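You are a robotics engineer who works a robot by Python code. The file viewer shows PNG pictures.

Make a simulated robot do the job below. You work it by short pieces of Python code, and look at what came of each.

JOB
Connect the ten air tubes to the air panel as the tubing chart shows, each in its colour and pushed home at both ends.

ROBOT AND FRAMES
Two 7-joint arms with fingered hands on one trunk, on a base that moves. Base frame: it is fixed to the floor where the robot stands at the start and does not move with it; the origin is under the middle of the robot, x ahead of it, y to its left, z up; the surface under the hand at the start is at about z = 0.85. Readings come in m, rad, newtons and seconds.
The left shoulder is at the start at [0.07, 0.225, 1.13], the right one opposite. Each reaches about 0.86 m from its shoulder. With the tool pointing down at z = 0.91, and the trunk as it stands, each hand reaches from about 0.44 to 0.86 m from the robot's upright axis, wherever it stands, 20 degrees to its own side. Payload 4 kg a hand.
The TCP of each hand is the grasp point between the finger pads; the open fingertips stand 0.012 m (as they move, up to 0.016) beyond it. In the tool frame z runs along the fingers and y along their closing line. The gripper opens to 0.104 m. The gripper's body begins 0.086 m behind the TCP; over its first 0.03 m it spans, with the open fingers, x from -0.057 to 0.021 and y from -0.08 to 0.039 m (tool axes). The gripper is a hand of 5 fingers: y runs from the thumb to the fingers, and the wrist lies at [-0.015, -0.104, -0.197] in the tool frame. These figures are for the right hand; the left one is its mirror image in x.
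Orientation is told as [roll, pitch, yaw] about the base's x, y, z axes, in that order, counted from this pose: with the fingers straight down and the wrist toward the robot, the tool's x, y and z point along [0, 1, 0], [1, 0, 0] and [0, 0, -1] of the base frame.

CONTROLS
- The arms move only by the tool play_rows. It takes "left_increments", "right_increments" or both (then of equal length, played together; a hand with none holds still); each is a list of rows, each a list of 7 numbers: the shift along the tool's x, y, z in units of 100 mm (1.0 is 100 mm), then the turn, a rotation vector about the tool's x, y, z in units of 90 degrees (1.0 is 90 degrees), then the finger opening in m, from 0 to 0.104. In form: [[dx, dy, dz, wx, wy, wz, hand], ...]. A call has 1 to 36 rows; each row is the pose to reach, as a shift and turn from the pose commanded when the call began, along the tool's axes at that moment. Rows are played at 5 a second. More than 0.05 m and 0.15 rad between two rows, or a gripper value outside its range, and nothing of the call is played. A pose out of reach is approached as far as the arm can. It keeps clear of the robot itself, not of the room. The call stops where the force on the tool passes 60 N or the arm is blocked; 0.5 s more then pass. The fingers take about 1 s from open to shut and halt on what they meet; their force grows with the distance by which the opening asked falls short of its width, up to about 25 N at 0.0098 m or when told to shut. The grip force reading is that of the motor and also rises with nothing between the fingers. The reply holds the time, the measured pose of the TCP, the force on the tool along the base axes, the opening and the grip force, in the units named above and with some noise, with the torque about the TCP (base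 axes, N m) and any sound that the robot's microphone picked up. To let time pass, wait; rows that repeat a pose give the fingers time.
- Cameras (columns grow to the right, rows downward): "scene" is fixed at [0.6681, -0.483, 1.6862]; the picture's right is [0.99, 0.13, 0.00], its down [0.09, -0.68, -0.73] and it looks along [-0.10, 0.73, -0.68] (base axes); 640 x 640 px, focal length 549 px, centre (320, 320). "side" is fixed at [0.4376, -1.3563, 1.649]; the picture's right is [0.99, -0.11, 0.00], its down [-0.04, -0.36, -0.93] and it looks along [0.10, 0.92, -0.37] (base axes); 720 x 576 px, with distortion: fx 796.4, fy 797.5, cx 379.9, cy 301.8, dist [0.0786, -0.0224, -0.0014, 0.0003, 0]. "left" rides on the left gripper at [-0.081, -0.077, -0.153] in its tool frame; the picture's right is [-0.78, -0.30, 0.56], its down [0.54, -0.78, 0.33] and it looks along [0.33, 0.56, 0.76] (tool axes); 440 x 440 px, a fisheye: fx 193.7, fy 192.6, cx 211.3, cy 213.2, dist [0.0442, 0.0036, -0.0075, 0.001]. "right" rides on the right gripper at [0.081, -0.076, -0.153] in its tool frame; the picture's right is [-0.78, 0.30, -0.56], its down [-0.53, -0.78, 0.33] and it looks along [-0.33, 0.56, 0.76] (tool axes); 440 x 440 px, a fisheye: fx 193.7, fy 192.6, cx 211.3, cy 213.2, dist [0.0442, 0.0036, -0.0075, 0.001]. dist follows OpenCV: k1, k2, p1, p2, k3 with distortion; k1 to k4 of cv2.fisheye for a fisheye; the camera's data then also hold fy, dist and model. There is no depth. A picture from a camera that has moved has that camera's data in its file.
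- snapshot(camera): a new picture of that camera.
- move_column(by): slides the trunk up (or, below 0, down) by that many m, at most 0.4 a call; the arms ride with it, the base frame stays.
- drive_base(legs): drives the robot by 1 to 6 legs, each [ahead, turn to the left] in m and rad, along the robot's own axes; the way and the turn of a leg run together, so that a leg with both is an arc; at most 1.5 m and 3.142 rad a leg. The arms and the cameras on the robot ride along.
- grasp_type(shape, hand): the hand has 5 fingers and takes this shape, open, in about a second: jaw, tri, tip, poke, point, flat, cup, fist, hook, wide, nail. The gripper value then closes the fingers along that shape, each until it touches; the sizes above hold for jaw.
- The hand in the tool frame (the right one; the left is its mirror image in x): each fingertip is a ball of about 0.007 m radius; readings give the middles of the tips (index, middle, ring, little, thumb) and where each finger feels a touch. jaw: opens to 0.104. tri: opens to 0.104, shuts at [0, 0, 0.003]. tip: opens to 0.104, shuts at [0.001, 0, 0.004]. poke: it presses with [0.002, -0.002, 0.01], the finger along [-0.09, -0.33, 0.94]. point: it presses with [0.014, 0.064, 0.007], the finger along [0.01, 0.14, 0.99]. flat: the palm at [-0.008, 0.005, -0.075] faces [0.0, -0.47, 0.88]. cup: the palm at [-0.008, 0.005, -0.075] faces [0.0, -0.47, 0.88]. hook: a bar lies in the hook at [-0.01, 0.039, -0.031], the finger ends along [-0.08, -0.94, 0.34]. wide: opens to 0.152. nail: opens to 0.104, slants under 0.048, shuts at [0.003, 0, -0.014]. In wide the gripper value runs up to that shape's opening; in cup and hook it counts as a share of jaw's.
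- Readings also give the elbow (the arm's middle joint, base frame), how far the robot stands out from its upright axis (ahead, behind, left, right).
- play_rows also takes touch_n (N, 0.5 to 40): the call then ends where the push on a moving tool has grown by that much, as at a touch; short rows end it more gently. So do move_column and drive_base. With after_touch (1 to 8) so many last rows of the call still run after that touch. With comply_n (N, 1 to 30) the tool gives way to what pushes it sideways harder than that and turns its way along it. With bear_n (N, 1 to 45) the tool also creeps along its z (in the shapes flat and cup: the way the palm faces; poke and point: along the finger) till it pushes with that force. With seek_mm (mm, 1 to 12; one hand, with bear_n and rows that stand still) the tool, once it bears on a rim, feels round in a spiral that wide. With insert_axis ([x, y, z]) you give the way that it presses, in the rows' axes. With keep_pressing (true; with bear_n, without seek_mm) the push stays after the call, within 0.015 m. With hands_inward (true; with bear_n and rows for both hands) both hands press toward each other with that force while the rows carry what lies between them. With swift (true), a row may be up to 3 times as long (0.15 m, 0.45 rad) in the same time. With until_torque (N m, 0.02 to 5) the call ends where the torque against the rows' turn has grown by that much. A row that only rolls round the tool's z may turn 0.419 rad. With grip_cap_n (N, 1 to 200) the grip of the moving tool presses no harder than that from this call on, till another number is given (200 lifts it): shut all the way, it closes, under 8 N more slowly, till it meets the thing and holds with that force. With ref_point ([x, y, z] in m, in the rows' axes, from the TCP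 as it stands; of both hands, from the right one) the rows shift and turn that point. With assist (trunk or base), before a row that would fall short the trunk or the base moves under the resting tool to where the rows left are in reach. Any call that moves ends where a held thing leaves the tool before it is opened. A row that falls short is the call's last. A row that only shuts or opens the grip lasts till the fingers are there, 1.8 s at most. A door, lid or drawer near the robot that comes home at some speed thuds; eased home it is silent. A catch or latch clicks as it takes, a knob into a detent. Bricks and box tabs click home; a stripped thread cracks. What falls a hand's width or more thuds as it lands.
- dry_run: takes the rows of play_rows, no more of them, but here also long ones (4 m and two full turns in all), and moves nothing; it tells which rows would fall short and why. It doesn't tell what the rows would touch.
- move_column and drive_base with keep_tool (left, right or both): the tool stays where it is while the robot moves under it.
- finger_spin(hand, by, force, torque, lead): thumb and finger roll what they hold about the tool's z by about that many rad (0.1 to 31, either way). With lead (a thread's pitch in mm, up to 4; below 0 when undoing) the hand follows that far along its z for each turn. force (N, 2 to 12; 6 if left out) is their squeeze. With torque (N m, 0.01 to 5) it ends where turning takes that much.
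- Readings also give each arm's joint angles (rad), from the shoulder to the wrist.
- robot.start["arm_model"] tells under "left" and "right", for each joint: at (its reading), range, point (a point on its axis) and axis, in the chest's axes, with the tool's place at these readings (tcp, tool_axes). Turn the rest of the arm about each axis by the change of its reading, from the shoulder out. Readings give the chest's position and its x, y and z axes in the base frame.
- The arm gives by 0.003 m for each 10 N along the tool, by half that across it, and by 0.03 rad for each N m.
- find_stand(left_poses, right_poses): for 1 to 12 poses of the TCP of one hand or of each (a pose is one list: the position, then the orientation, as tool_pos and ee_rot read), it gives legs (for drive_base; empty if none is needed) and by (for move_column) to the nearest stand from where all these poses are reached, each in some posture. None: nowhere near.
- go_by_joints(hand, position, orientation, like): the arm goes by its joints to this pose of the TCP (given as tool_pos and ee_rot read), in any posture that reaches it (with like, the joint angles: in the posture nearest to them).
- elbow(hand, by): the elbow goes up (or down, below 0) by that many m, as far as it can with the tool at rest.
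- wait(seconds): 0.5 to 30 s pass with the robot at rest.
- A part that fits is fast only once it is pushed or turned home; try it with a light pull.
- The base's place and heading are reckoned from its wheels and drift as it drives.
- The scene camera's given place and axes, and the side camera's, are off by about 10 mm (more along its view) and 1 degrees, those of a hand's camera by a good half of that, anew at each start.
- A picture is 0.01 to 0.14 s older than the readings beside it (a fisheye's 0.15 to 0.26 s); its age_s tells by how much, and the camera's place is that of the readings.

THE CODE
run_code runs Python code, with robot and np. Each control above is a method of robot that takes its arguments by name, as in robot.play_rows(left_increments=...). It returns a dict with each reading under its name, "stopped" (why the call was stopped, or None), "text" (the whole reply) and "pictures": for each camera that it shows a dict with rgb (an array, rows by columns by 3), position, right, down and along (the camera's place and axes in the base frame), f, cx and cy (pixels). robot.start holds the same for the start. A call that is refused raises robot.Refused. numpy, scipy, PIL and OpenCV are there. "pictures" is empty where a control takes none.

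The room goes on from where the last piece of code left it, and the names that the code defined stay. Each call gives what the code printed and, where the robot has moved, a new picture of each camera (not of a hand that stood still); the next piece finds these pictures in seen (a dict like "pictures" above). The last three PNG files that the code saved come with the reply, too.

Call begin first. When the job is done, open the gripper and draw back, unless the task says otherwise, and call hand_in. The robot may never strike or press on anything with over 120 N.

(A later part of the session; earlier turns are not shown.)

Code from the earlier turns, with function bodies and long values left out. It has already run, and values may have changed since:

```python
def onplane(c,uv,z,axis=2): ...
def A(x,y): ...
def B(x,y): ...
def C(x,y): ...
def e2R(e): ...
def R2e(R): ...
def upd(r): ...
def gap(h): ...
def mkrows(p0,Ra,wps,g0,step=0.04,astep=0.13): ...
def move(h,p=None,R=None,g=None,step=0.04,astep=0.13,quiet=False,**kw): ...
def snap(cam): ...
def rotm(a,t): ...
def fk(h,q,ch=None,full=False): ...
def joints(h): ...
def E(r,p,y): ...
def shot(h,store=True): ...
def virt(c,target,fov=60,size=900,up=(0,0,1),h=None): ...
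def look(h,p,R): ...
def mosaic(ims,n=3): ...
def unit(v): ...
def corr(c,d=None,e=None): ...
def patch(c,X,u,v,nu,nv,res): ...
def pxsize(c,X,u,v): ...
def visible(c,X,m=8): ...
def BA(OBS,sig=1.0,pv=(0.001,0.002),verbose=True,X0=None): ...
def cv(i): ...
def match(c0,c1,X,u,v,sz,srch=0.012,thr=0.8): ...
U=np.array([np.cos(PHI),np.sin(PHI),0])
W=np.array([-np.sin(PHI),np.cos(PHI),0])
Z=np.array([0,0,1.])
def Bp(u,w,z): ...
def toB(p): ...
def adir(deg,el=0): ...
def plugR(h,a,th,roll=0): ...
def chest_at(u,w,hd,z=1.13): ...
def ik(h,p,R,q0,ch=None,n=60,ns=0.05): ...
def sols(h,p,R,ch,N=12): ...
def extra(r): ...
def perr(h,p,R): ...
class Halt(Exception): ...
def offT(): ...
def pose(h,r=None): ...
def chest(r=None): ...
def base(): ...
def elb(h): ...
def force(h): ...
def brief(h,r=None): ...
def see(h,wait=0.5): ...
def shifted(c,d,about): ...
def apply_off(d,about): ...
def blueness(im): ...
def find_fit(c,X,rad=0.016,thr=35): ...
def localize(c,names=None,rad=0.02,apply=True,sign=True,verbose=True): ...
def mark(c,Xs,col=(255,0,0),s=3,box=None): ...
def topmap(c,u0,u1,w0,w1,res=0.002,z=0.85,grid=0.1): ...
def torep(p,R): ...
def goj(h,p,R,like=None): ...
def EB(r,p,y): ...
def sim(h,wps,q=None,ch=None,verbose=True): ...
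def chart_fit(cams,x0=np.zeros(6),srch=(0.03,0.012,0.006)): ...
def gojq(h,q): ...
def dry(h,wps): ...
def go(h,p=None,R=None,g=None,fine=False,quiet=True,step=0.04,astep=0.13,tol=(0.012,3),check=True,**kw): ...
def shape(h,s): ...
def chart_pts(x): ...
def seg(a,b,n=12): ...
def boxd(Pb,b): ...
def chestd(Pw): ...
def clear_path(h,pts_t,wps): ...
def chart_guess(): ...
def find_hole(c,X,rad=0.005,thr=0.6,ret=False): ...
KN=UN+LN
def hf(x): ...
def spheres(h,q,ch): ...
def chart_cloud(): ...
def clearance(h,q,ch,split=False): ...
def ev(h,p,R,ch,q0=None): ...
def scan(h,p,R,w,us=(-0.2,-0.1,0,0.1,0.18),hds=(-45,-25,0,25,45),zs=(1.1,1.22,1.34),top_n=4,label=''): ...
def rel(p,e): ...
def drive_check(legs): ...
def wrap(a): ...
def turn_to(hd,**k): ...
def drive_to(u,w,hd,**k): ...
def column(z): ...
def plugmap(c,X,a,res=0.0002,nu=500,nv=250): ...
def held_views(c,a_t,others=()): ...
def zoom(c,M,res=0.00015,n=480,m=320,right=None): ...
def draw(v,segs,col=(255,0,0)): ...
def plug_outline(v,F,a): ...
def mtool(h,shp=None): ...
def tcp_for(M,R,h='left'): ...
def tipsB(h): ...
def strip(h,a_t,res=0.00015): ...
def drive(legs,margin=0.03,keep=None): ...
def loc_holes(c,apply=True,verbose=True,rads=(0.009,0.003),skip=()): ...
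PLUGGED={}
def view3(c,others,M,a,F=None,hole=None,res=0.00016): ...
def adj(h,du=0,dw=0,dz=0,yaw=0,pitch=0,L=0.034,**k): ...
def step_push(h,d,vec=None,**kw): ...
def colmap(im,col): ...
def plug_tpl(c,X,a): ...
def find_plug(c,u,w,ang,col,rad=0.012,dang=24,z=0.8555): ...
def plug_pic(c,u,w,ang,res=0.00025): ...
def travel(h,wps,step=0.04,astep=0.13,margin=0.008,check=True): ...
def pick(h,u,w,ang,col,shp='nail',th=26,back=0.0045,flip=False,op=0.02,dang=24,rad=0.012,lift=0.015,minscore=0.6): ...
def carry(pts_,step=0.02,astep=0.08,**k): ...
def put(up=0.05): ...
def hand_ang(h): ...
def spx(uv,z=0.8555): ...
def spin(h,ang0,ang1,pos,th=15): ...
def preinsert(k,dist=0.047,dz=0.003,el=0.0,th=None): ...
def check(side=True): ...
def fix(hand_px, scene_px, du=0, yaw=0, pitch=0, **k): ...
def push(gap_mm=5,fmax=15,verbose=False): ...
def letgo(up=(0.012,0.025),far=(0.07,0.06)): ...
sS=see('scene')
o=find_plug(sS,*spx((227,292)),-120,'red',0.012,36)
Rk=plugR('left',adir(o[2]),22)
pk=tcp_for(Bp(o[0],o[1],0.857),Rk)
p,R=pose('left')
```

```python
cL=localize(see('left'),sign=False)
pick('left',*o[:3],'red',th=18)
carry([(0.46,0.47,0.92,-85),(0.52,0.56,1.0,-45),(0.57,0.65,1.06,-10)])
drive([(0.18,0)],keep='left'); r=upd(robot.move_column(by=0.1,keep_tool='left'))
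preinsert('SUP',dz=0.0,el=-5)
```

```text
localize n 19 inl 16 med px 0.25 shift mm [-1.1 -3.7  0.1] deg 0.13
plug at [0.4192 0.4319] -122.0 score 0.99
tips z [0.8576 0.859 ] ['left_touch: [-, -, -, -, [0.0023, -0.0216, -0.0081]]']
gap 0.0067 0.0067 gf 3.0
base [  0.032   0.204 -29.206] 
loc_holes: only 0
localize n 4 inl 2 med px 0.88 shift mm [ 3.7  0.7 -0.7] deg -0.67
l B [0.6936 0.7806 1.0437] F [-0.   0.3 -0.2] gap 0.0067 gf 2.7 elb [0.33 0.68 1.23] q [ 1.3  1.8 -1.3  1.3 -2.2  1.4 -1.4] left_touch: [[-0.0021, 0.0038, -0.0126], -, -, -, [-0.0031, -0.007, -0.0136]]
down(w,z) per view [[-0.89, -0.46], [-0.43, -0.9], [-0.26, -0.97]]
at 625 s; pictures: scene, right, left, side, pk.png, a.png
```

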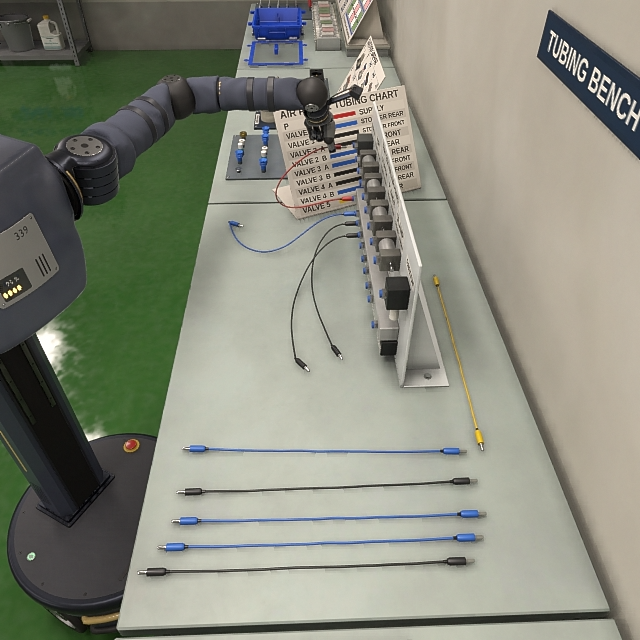

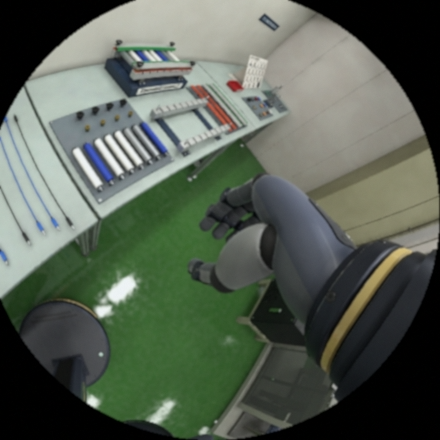

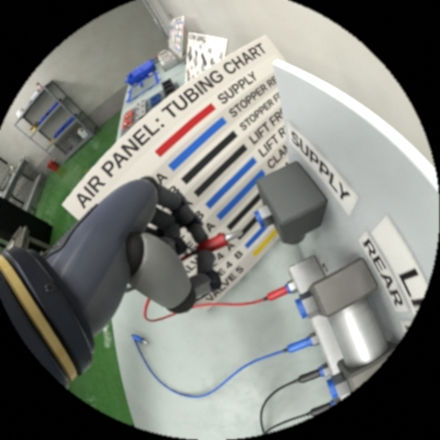

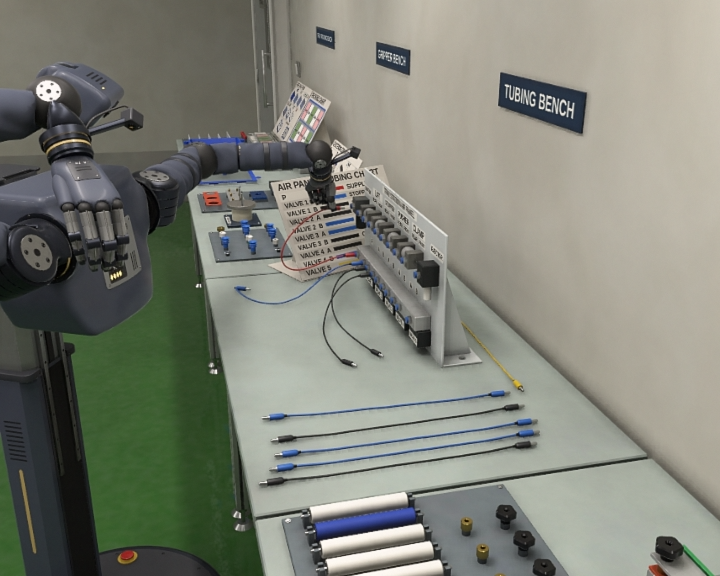

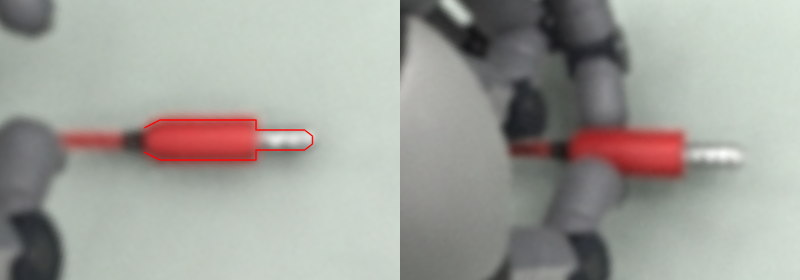

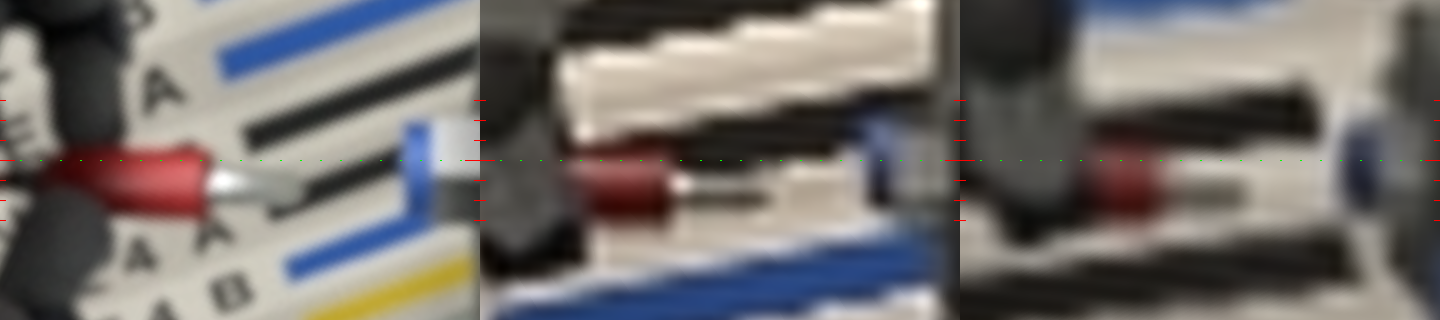

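```python
fix(18,35,du=9,yaw=1.5,pitch=2.5); check()
```

```text
fix dw,dz mm [0.1 6.2]
l B [0.702  0.7802 1.0491] F [-0.  -0.4 -0. ] gap 0.0067 gf 3.4 elb [0.33 0.68 1.23] q [ 1.3  1.8 -1.3  1.3 -2.2  1.4 -1.3] left_touch: [[-0.0032, 0.0042, -0.0128], -, -, -, [-0.0036, -0.0061, -0.0143]]
down(w,z) per view [[-0.9, -0.44], [-0.43, -0.9], [-0.26, -0.97]]
at 626 s; pictures: scene, left, side, a.png
```

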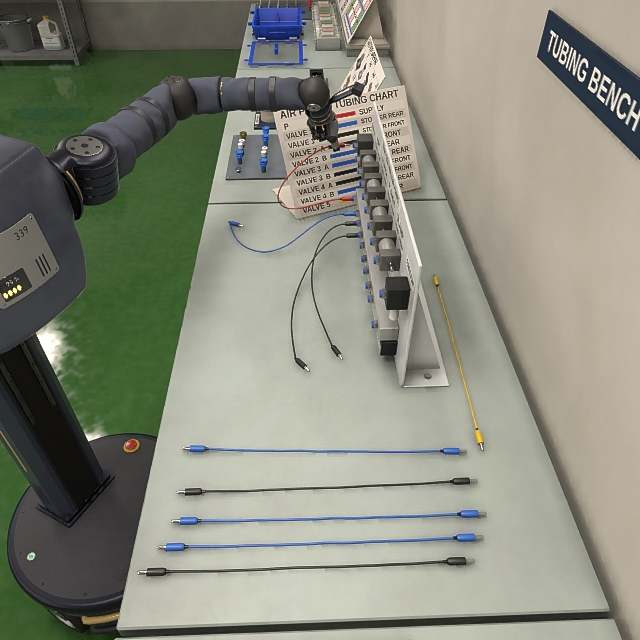

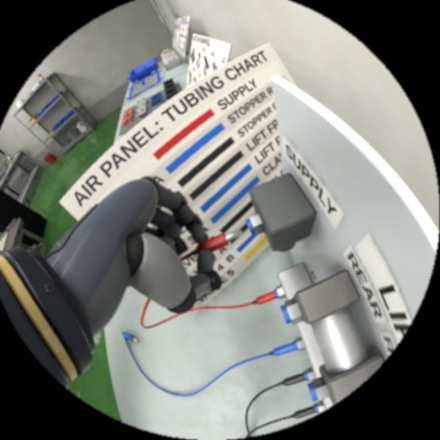

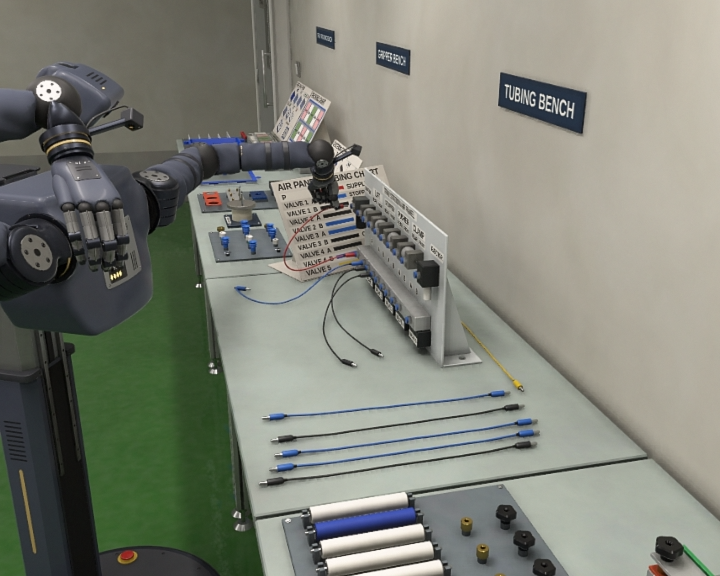

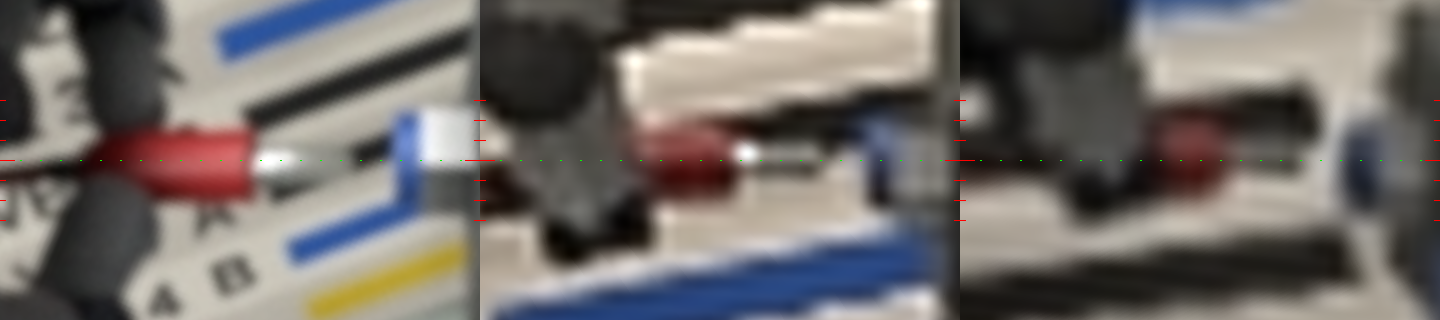

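```python
fix(4,0,du=1); push(6); letgo(far=(0.07,0.09))
```

```text
fix dw,dz mm [ 0.9 -0.4]
3:-0/-0/0 6:1/-0/-0 8:3/0/-0 10:5/-0/-0
Traceback (most recent call last):
  File "code79", line 2, in <module>
    fix(4,0,du=1); push(6); letgo(far=(0.07,0.09))
                   ~~~~^^^
  File "code66", line 10, in push
    if d<=gap_mm+6.5 and -F[0]>4.5: print(*log); raise Halt('blocked at the mouth')
                                                 ^^^^^^^^^^^^^^^^^^^^^^^^^^^^^^^^^^
Halt: blocked at the mouth
at 630 s; pictures: scene, left, side
```

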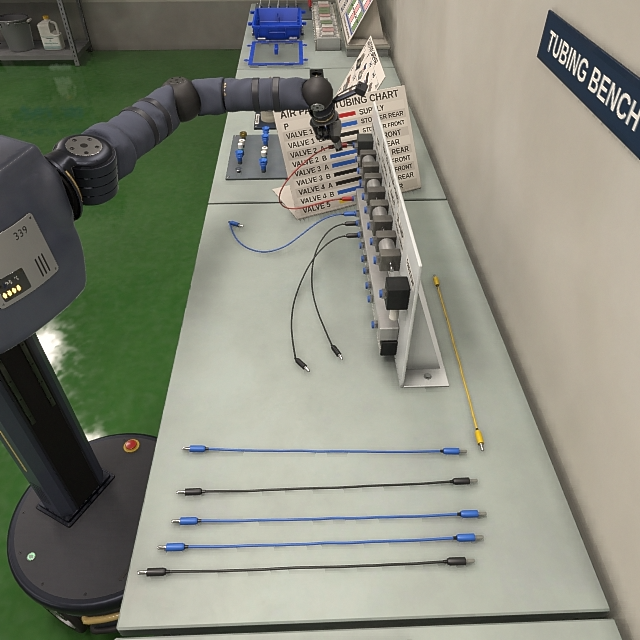

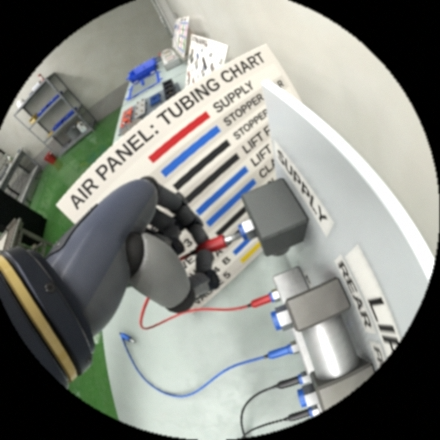

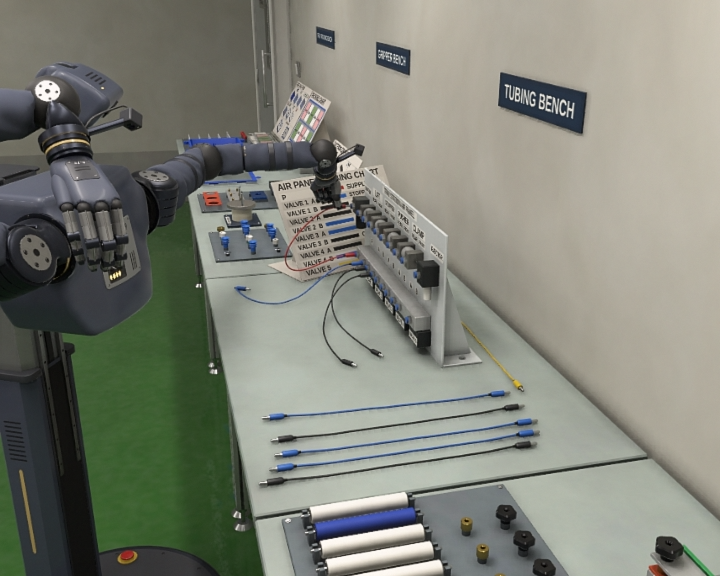

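```python
check()
```

```text
l B [0.7113 0.7805 1.0484] F [-5.6 -0.2  0. ] gap 0.0048 gf 12.3 elb [0.34 0.67 1.23] q [ 1.3  1.7 -1.3  1.3 -2.2  1.4 -1.3] left_touch: [[-0.0019, 0.0045, -0.0124], -, -, -, [-0.0023, -0.0062, -0.0126]]
down(w,z) per view [[-0.9, -0.43], [-0.43, -0.9], [-0.26, -0.97]]
at 631 s; pictures: scene, side, a.png
```

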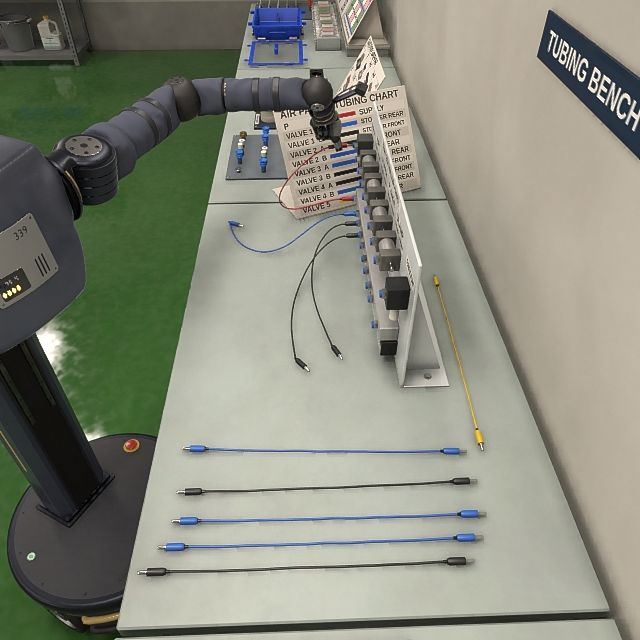

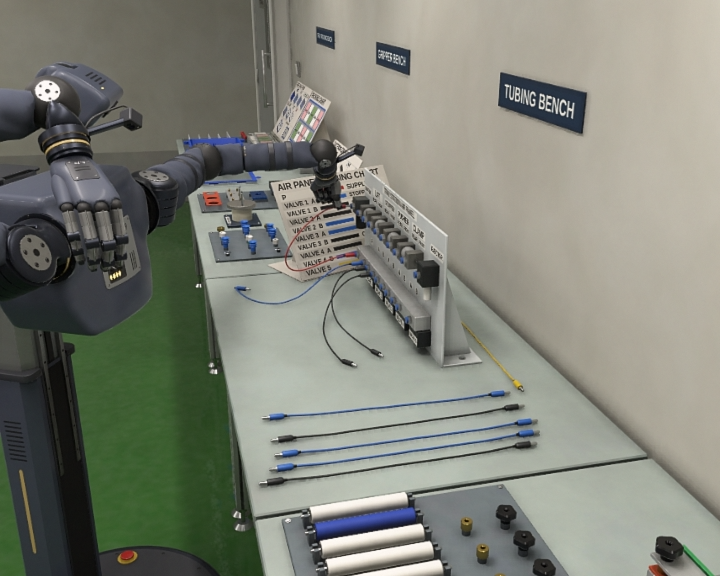

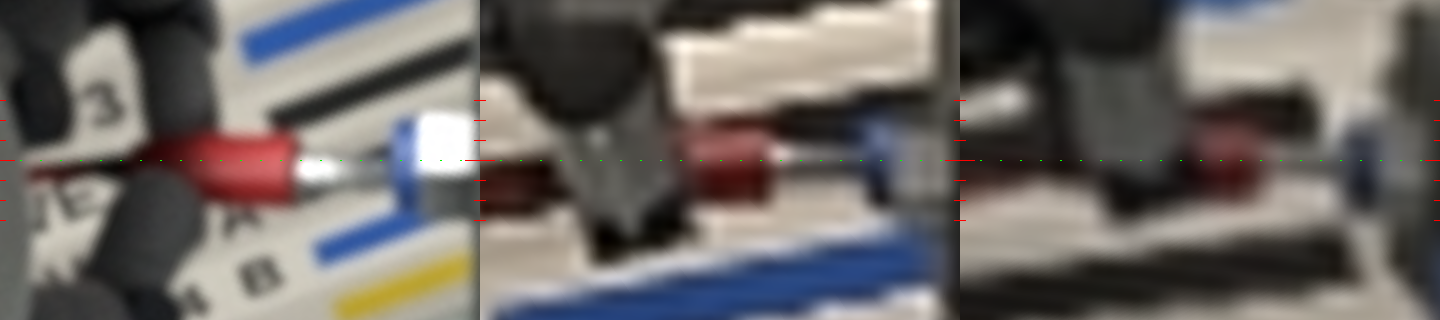

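```python
step_push('left',-0.006,grip_cap_n=6); step_push('left',-0.001); fix(8,1); check()
```

```text
fix dw,dz mm [ 1.7 -0.6]
l B [0.7072 0.7801 1.0488] F [-0.4 -0.  -0.2] gap 0.0049 gf 2.6 elb [0.33 0.68 1.23] q [ 1.3  1.8 -1.3  1.3 -2.2  1.4 -1.3] left_touch: [[-0.0031, 0.003, -0.0099], -, -, -, [-0.0035, -0.0067, -0.0121]]
down(w,z) per view [[-0.9, -0.43], [-0.43, -0.9], [-0.26, -0.97]]
at 633 s; pictures: scene, left, side, a.png
```

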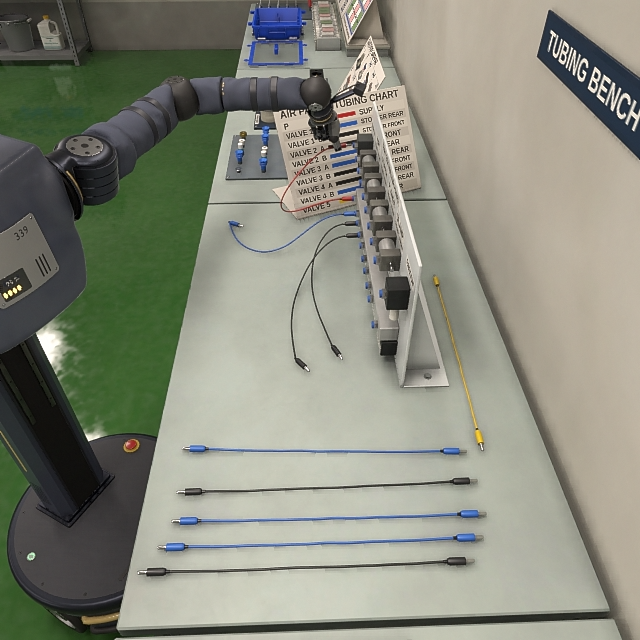

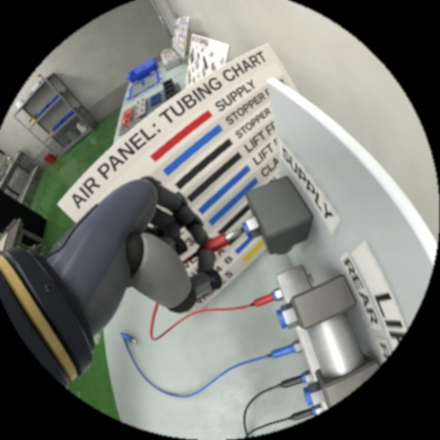

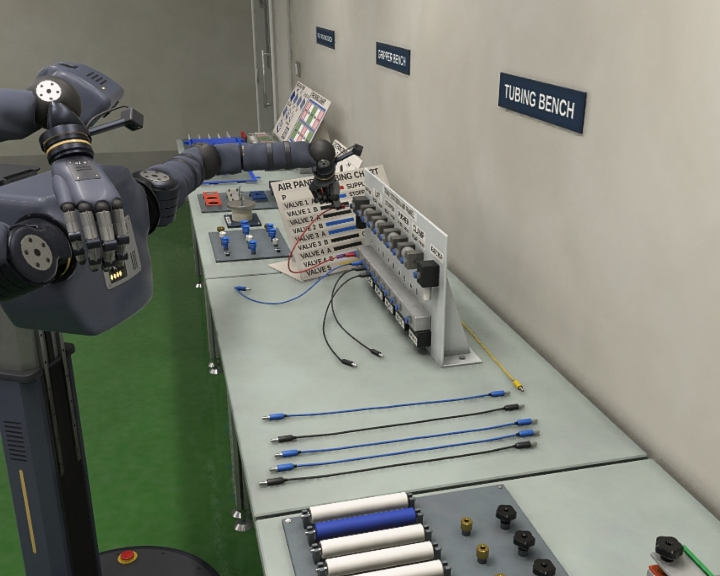

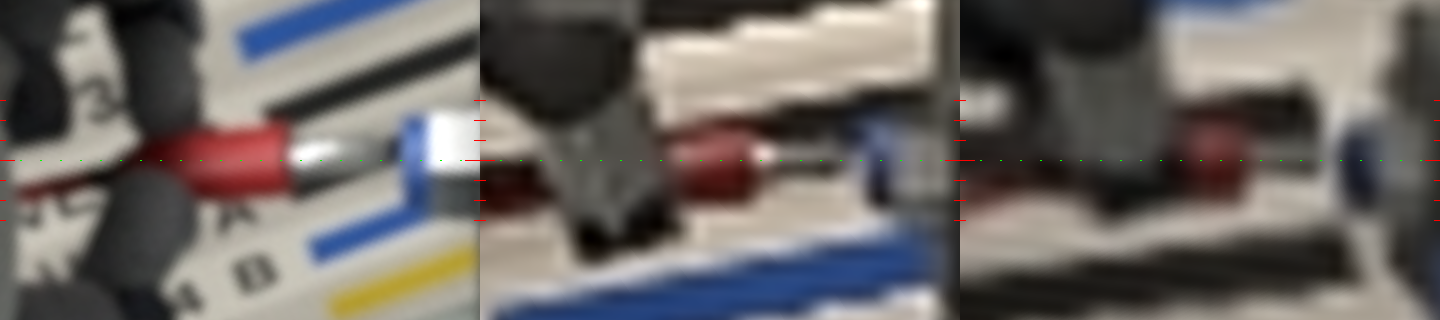

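```python
fix(-13,-5,yaw=-5,pitch=-1); check()
```

```text
fix dw,dz mm [-2.4  0.3]
l B [0.7071 0.7824 1.0497] F [-0.   0.2 -0. ] gap 0.0049 gf 2.7 elb [0.33 0.68 1.23] q [ 1.3  1.8 -1.3  1.3 -2.2  1.4 -1.4] left_touch: [[-0.0028, 0.0033, -0.0116], -, -, -, [-0.0029, -0.0069, -0.0119]]
down(w,z) per view [[-0.9, -0.44], [-0.43, -0.9], [-0.26, -0.97]]
at 635 s; pictures: scene, left, side, a.png
```

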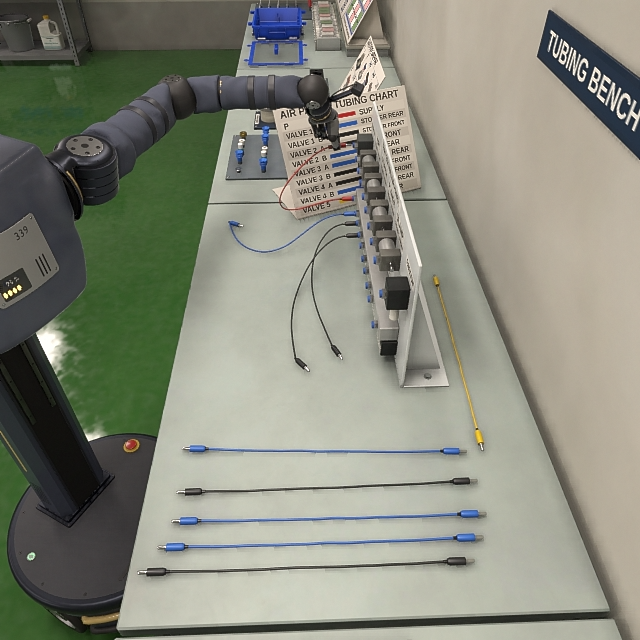

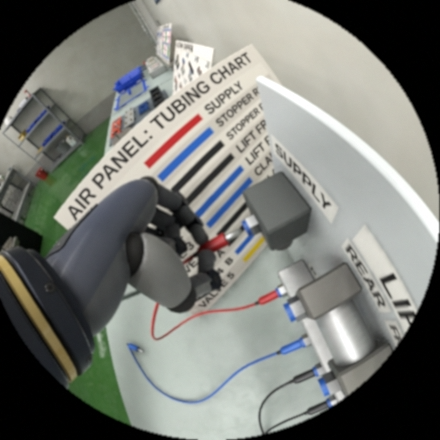

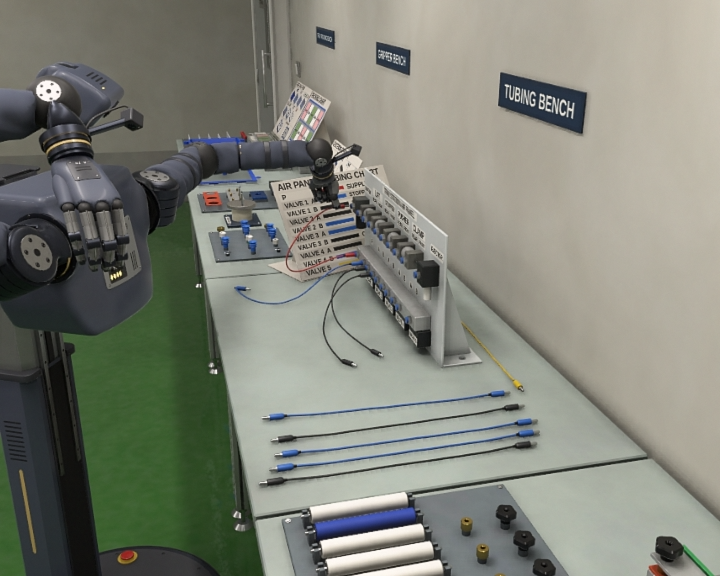

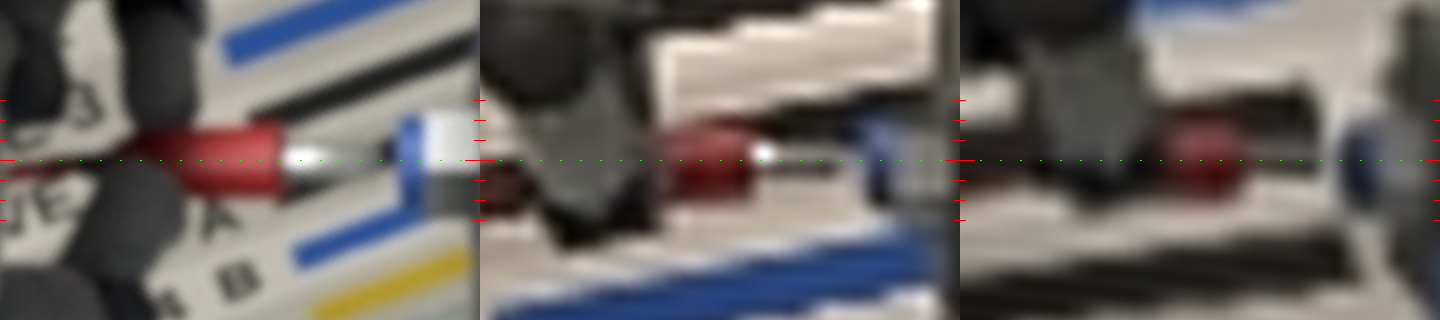

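```python
fix(-3,-5); push(3.5); letgo(far=(0.07,0.09))
```

```text
fix dw,dz mm [-0.1 -0.8]
3:0/-0/-0 5:-0/-0/-1 7:1/1/0 9:2/0/-0 11:3/0/-0 13:3/-0/0 15:4/0/-0 17:5/0/-0 19:9/-0/0 21:10/-1/-0 23:12/-1/-0 25:10/-1/0 heard: snap 27:11/-1/1 29:15/-3/-1
pull -14 -10 -6 -3 -0 2 5
at 657 s; pictures: scene, left, side, a.png
```

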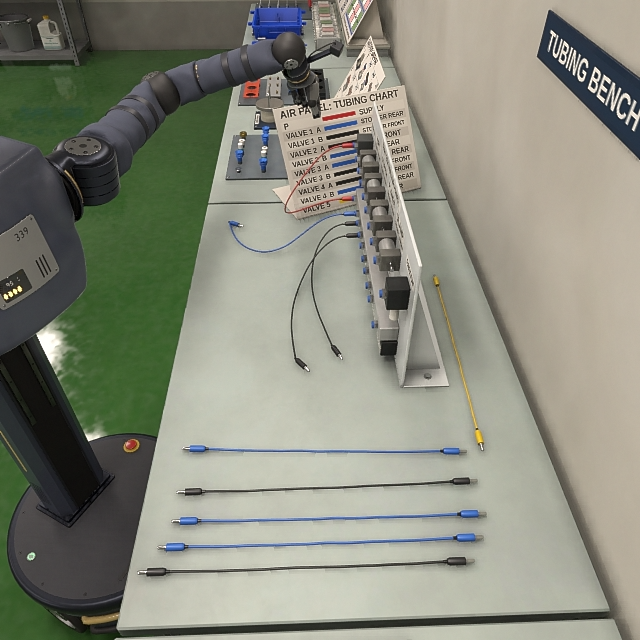

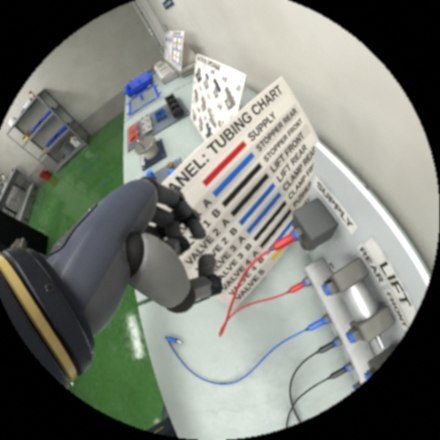

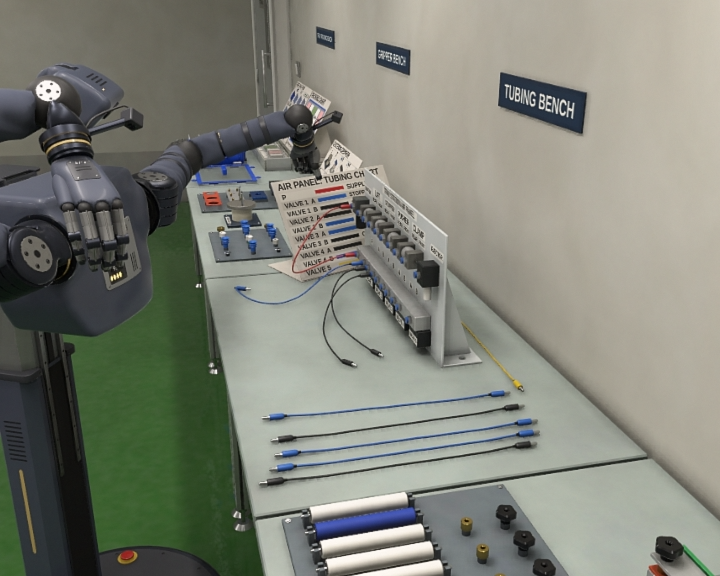

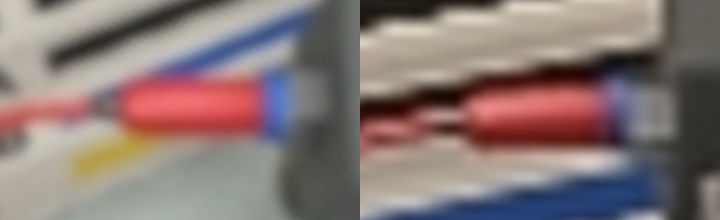

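```python
def reloc(h='left',**k):
    return localize(see(h),names=[n for n in KN if n not in PLUGGED],**k)
travel('left',[(Bp(0.56,0.55,1.12),plugR('left',U,20)),(Bp(0.52,0.36,1.03),plugR('left',U,20))]); go('left',g=0.02)
reloc(sign=False); print(base())
spin('left',0,176,Bp(0.46,0.03,0.95),th=20)
pick('left',0.406,-0.013,176,'blue')
```

```text
localize n 13 inl 13 med px 0.30 shift mm [ 3.7 -1.5 -0.8] deg 0.62
[  0.0346   0.2052 -29.2585]
Traceback (most recent call last):
  File "code84", line 6, in <module>
    spin('left',0,176,Bp(0.46,0.03,0.95),th=20)
    ~~~~^^^^^^^^^^^^^^^^^^^^^^^^^^^^^^^^^^^^^^^
  File "code63", line 4, in spin
    for i in range(1,n+1): travel(h,[(p0+(pos-p0)*i/n,plugR(h,adir(ang0+(ang1-ang0)*i/n),th))],astep=0.14)
                           ~~~~~~^^^^^^^^^^^^^^^^^^^^^^^^^^^^^^^^^^^^^^^^^^^^^^^^^^^^^^^^^^^^^^^^^^^^^^^^^
  File "code58", line 38, in travel
    if not t.startswith('every row'): raise Halt('dry: '+t)
                                      ^^^^^^^^^^^^^^^^^^^^^
Halt: dry: left hand would fall short: row 6 (row 6: joint 1, 2 at its end (1 is at the shoulder); short by 0.015 m and 0.122 rad; another posture of the arm reaches the last pose; with assist the robot looks for a place from which the rows are in reach)
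at 662 s; pictures: scene, left, side
```

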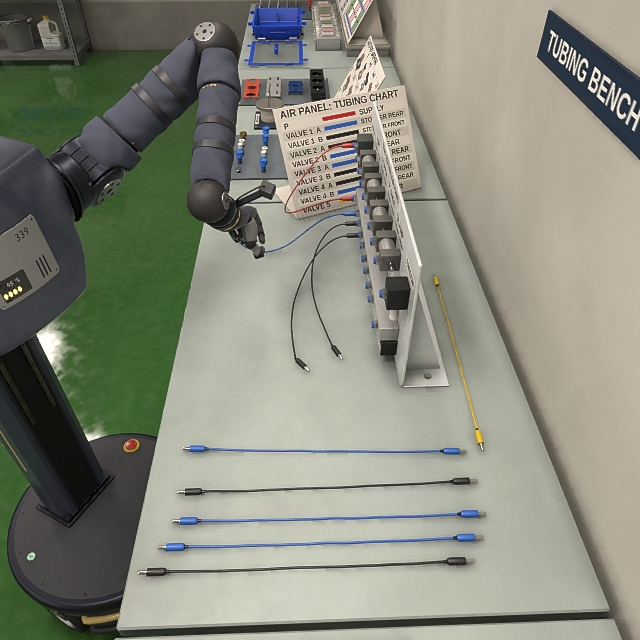

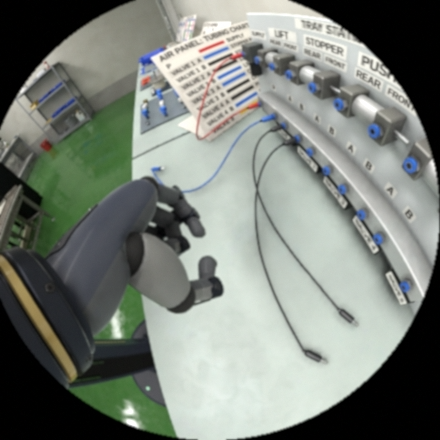

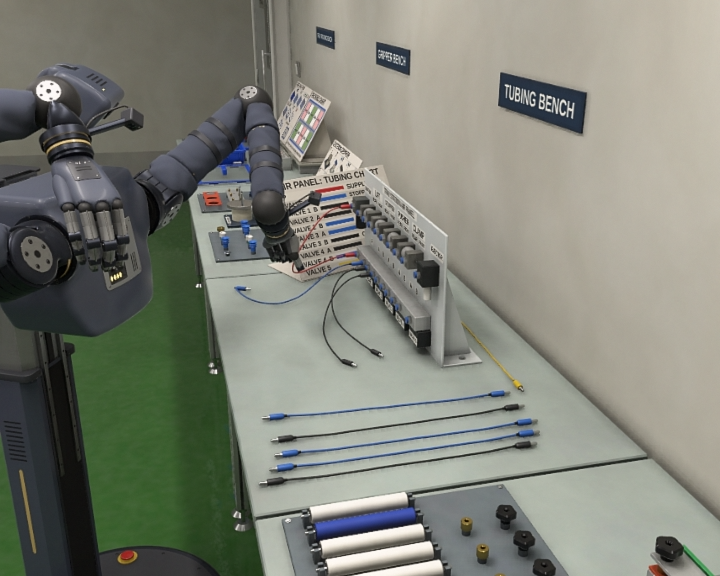

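```python
brief('left')
def unflip(h='left'):
    q0=joints(h)
    if q0[0]>1.0 and q0[2]<-1.0: return
    p,R=rel((0.50,0.42 if h=='left' else -0.42,-0.08),(0,0,0))[0],plugR(h,adir(base()[2]+(10 if h=='left' else -10)),20)
    travel(h,[(p,R)]); q0=joints(h)
    q,e,mg,pp=ik(h,p,R,np.array([1.7,1.2,-1.8,1.6,-2.1,1.5,q0[6]]),ns=0.0); print(np.round(q0,1),np.round(q,1),e,toB(p))
    goj(h,p,R,q)
unflip()
```

```text
l B [0.5234 0.3573 1.0282] F [ 0.2 -0.1  0.2] gap 0.0201 gf 0.1 elb [0.45 0.51 1.38] q [-0.6  2.3  0.4  2.4 -1.6  1.7  0.3]
[-0.5  2.3  0.5  2.  -1.7  1.6 -0.5] [ 2.   1.1 -1.8  2.  -2.   2.  -0.6] 0.00029829022906326547 [0.6752 0.3256 1.1315]
l B [0.6751 0.3263 1.131 ] F [-0.6 -0.5  0. ] gap 0.0201 gf 0.0 elb [0.47 0.55 1.28] q [ 2.   1.1 -1.8  2.  -2.   2.  -0.6]
at 670 s; pictures: scene, left, side
```

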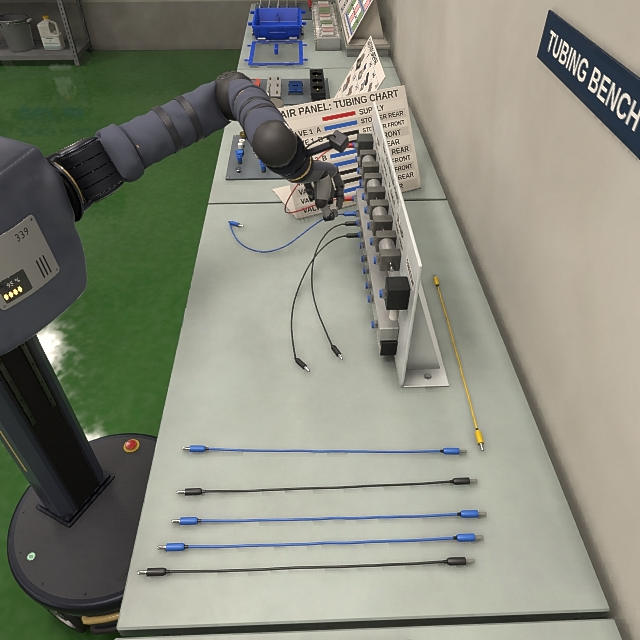

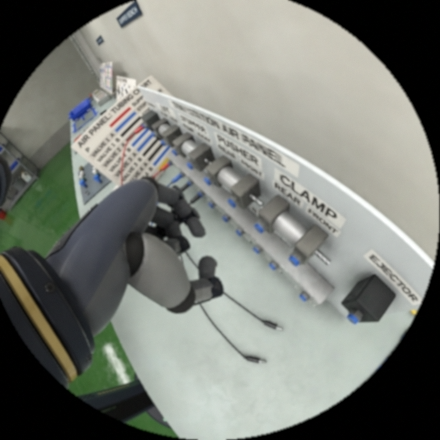

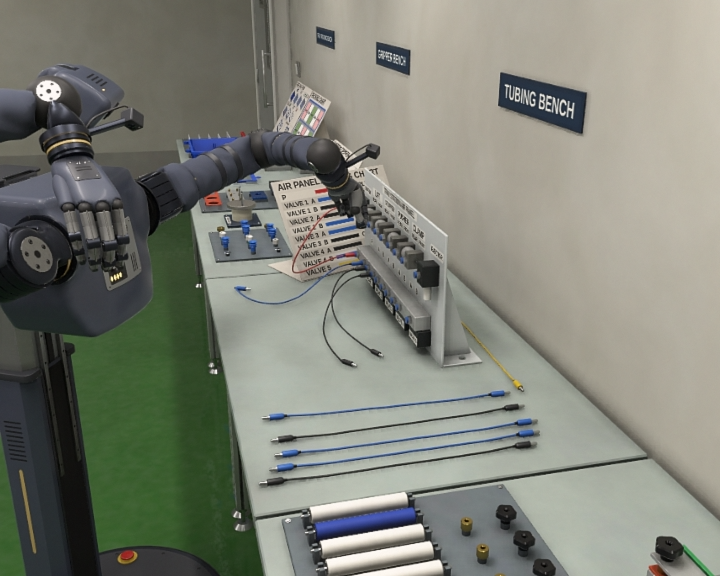

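```python
travel('left',[(Bp(0.56,0.2,1.0),plugR('left',adir(10),20))])
spin('left',10,176,Bp(0.46,0.0,0.95),th=20)
pick('left',0.406,-0.013,176,'blue')
carry([(0.41,0.10,0.885,150),(0.43,0.25,0.895,105),(0.50,0.40,0.92,60),(0.60,0.48,0.945,15)])
preinsert('2B',el=-5,dz=0.004)
```

```text
plug at [ 0.4044 -0.0125] 178.0 score 0.98
tips z [0.8578 0.8581] ['left_touch: [-, -, -, -, [0.0015, -0.0202, -0.0081]]']
gap 0.0085 0.0072 gf 2.6
holes ['SR', 'SF'] max px 0.0 dTCP mm [-0.4 -1.2  0.1] rot deg [ 0.02 -0.   -0.01]
l B [0.6974 0.5074 0.9184] F [-0.2 -0.2 -0.3] gap 0.0063 gf 3.2 elb [0.42 0.61 1.22] q [ 1.8  1.4 -2.2  1.8 -2.3  1.6 -0.4] left_touch: [[-0.0026, 0.0035, -0.0099], -, -, -, [-0.0017, -0.0066, -0.0101]]
down(w,z) per view [[-0.9, -0.43], [-0.58, -0.82], [-0.35, -0.94]]
at 703 s; pictures: scene, left, side, pk.png, a.png
```

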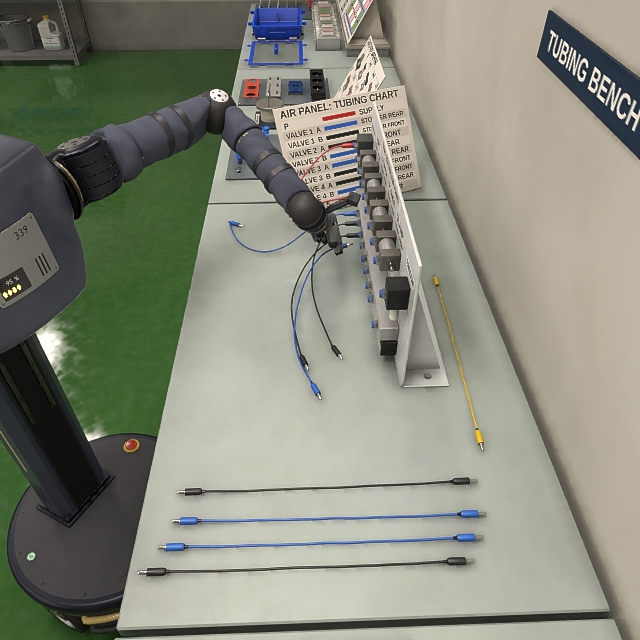

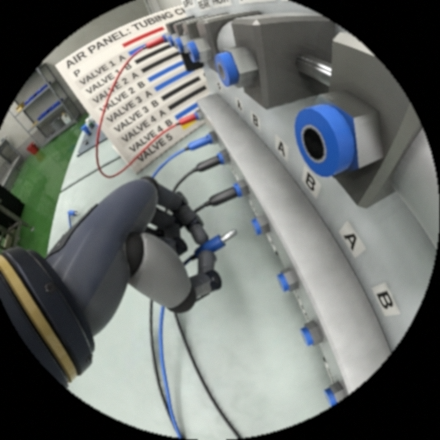

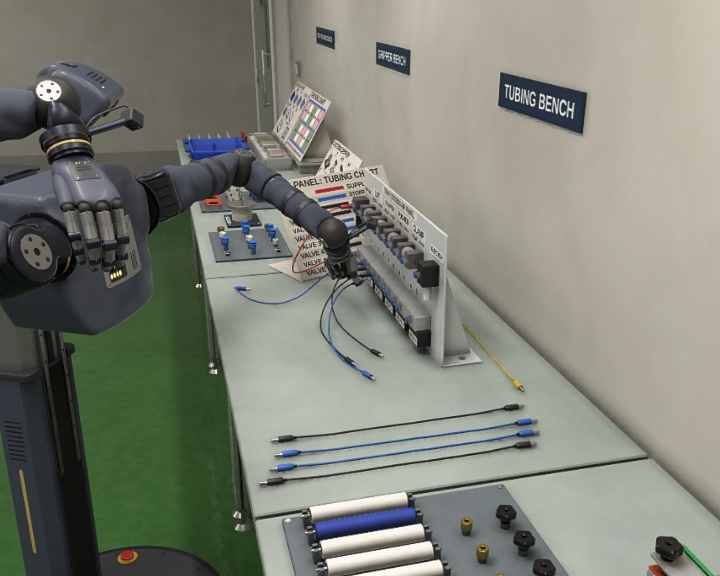

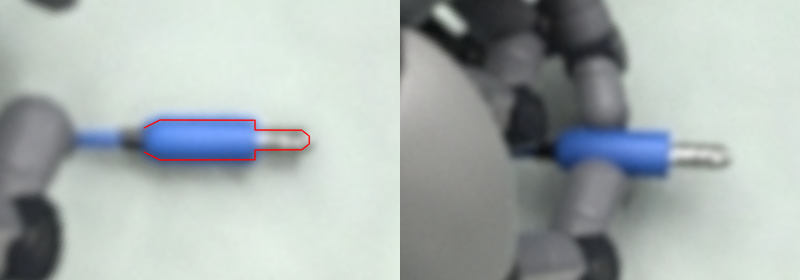

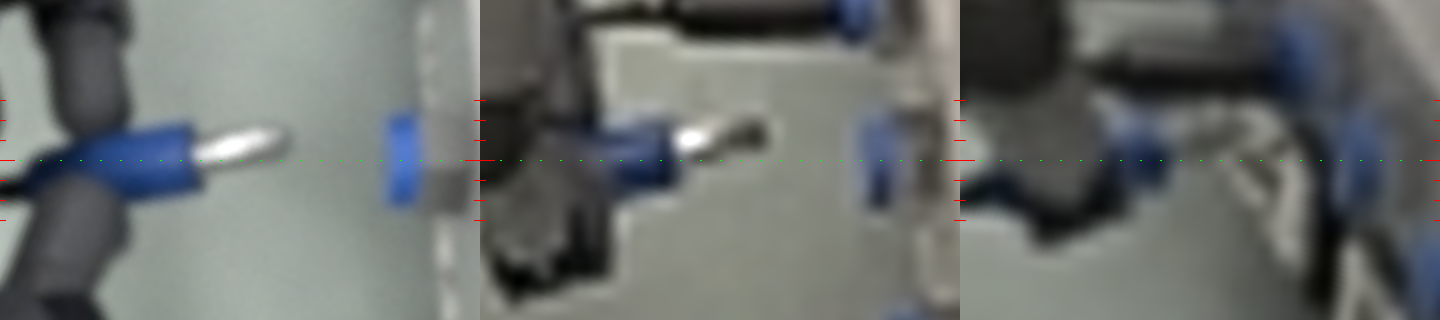

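```python
def adj(h,du=0,dw=0,dz=0,yaw=0,pitch=0,roll=0,L=0.034,**k):
    p,R=pose(h); T=p+R@mtool(h)+U*L
    Q=rotm(U,np.radians(roll))@rotm(Z,np.radians(yaw))@rotm(-W,np.radians(pitch))
    return go(h,Q@(p-T)+T+Bp(du,dw,dz)*1e-3,Q@R,step=0.004,check=False,**k)
def camB(h='left'):
    p,R=pose(h); return np.round(toB(p+R@np.array([-0.081 if h=='left' else 0.081,-0.077,-0.153])),3)
fix(-22,-30,du=10,yaw=-6,pitch=-6,roll=-7,L=0.031); check(); print(camB())
```

```text
fix dw,dz mm [-1.7 -4.7]
l B [0.7077 0.5096 0.9168] F [ 0.4  0.  -0.2] gap 0.0063 gf 2.8 elb [0.41 0.63 1.21] q [ 1.8  1.5 -2.2  1.7 -2.2  1.4 -0.6] left_touch: [[-0.0023, 0.003, -0.0098], -, -, -, [-0.0017, -0.0066, -0.0109]]
down(w,z) per view [[-0.94, -0.33], [-0.58, -0.82], [-0.35, -0.94]]
[0.738 0.451 1.094]
at 705 s; pictures: scene, left, side, a.png
```

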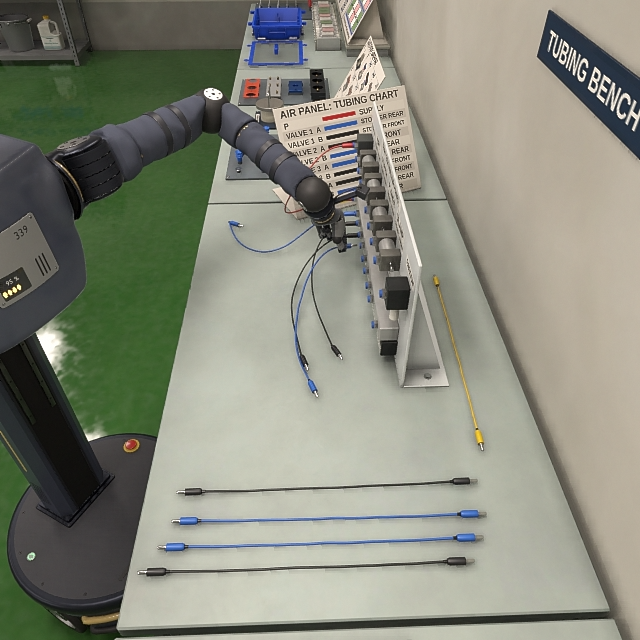

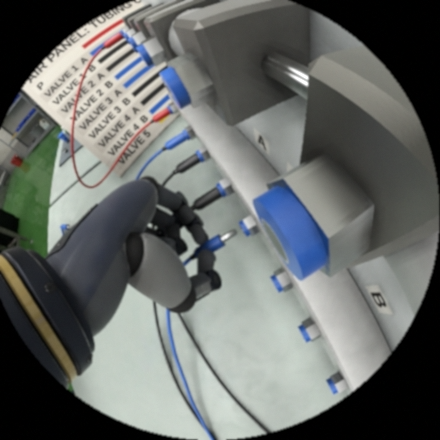

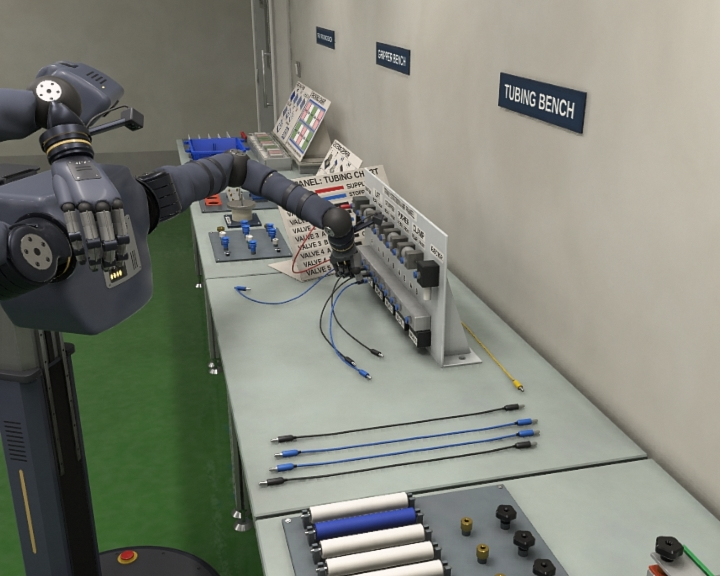

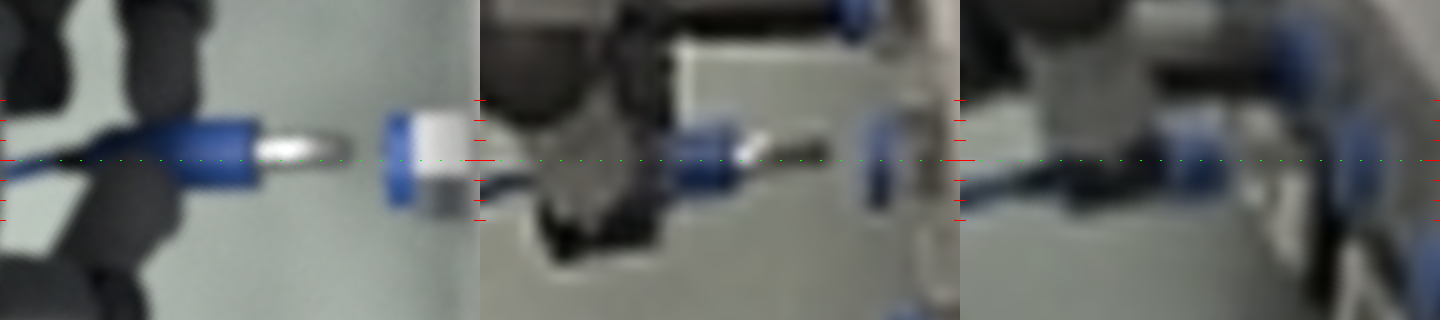

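```python
fix(-8,-8,du=1); push(4.5); print(camB()); letgo(up=(0.02,0.02))
```

```text
fix dw,dz mm [-1.1 -0.8]
3:0/0/-0 5:-0/0/-0 7:0/0/0 9:2/0/0 11:3/-0/-0 13:6/-0/0 15:7/1/-0 17:8/2/1 19:10/1/1 21:12/2/1 23:14/1/2 25:16/0/2 27:17/0/2 29:18/0/2 31:18/0/3 33:20/-0/3 35:20/1/4 37:20/0/2 heard: snap
pull -16 -14 -9 -7 -3 -0 3 6
[0.762 0.448 1.096]
at 730 s; pictures: scene, left, side, a.png
```

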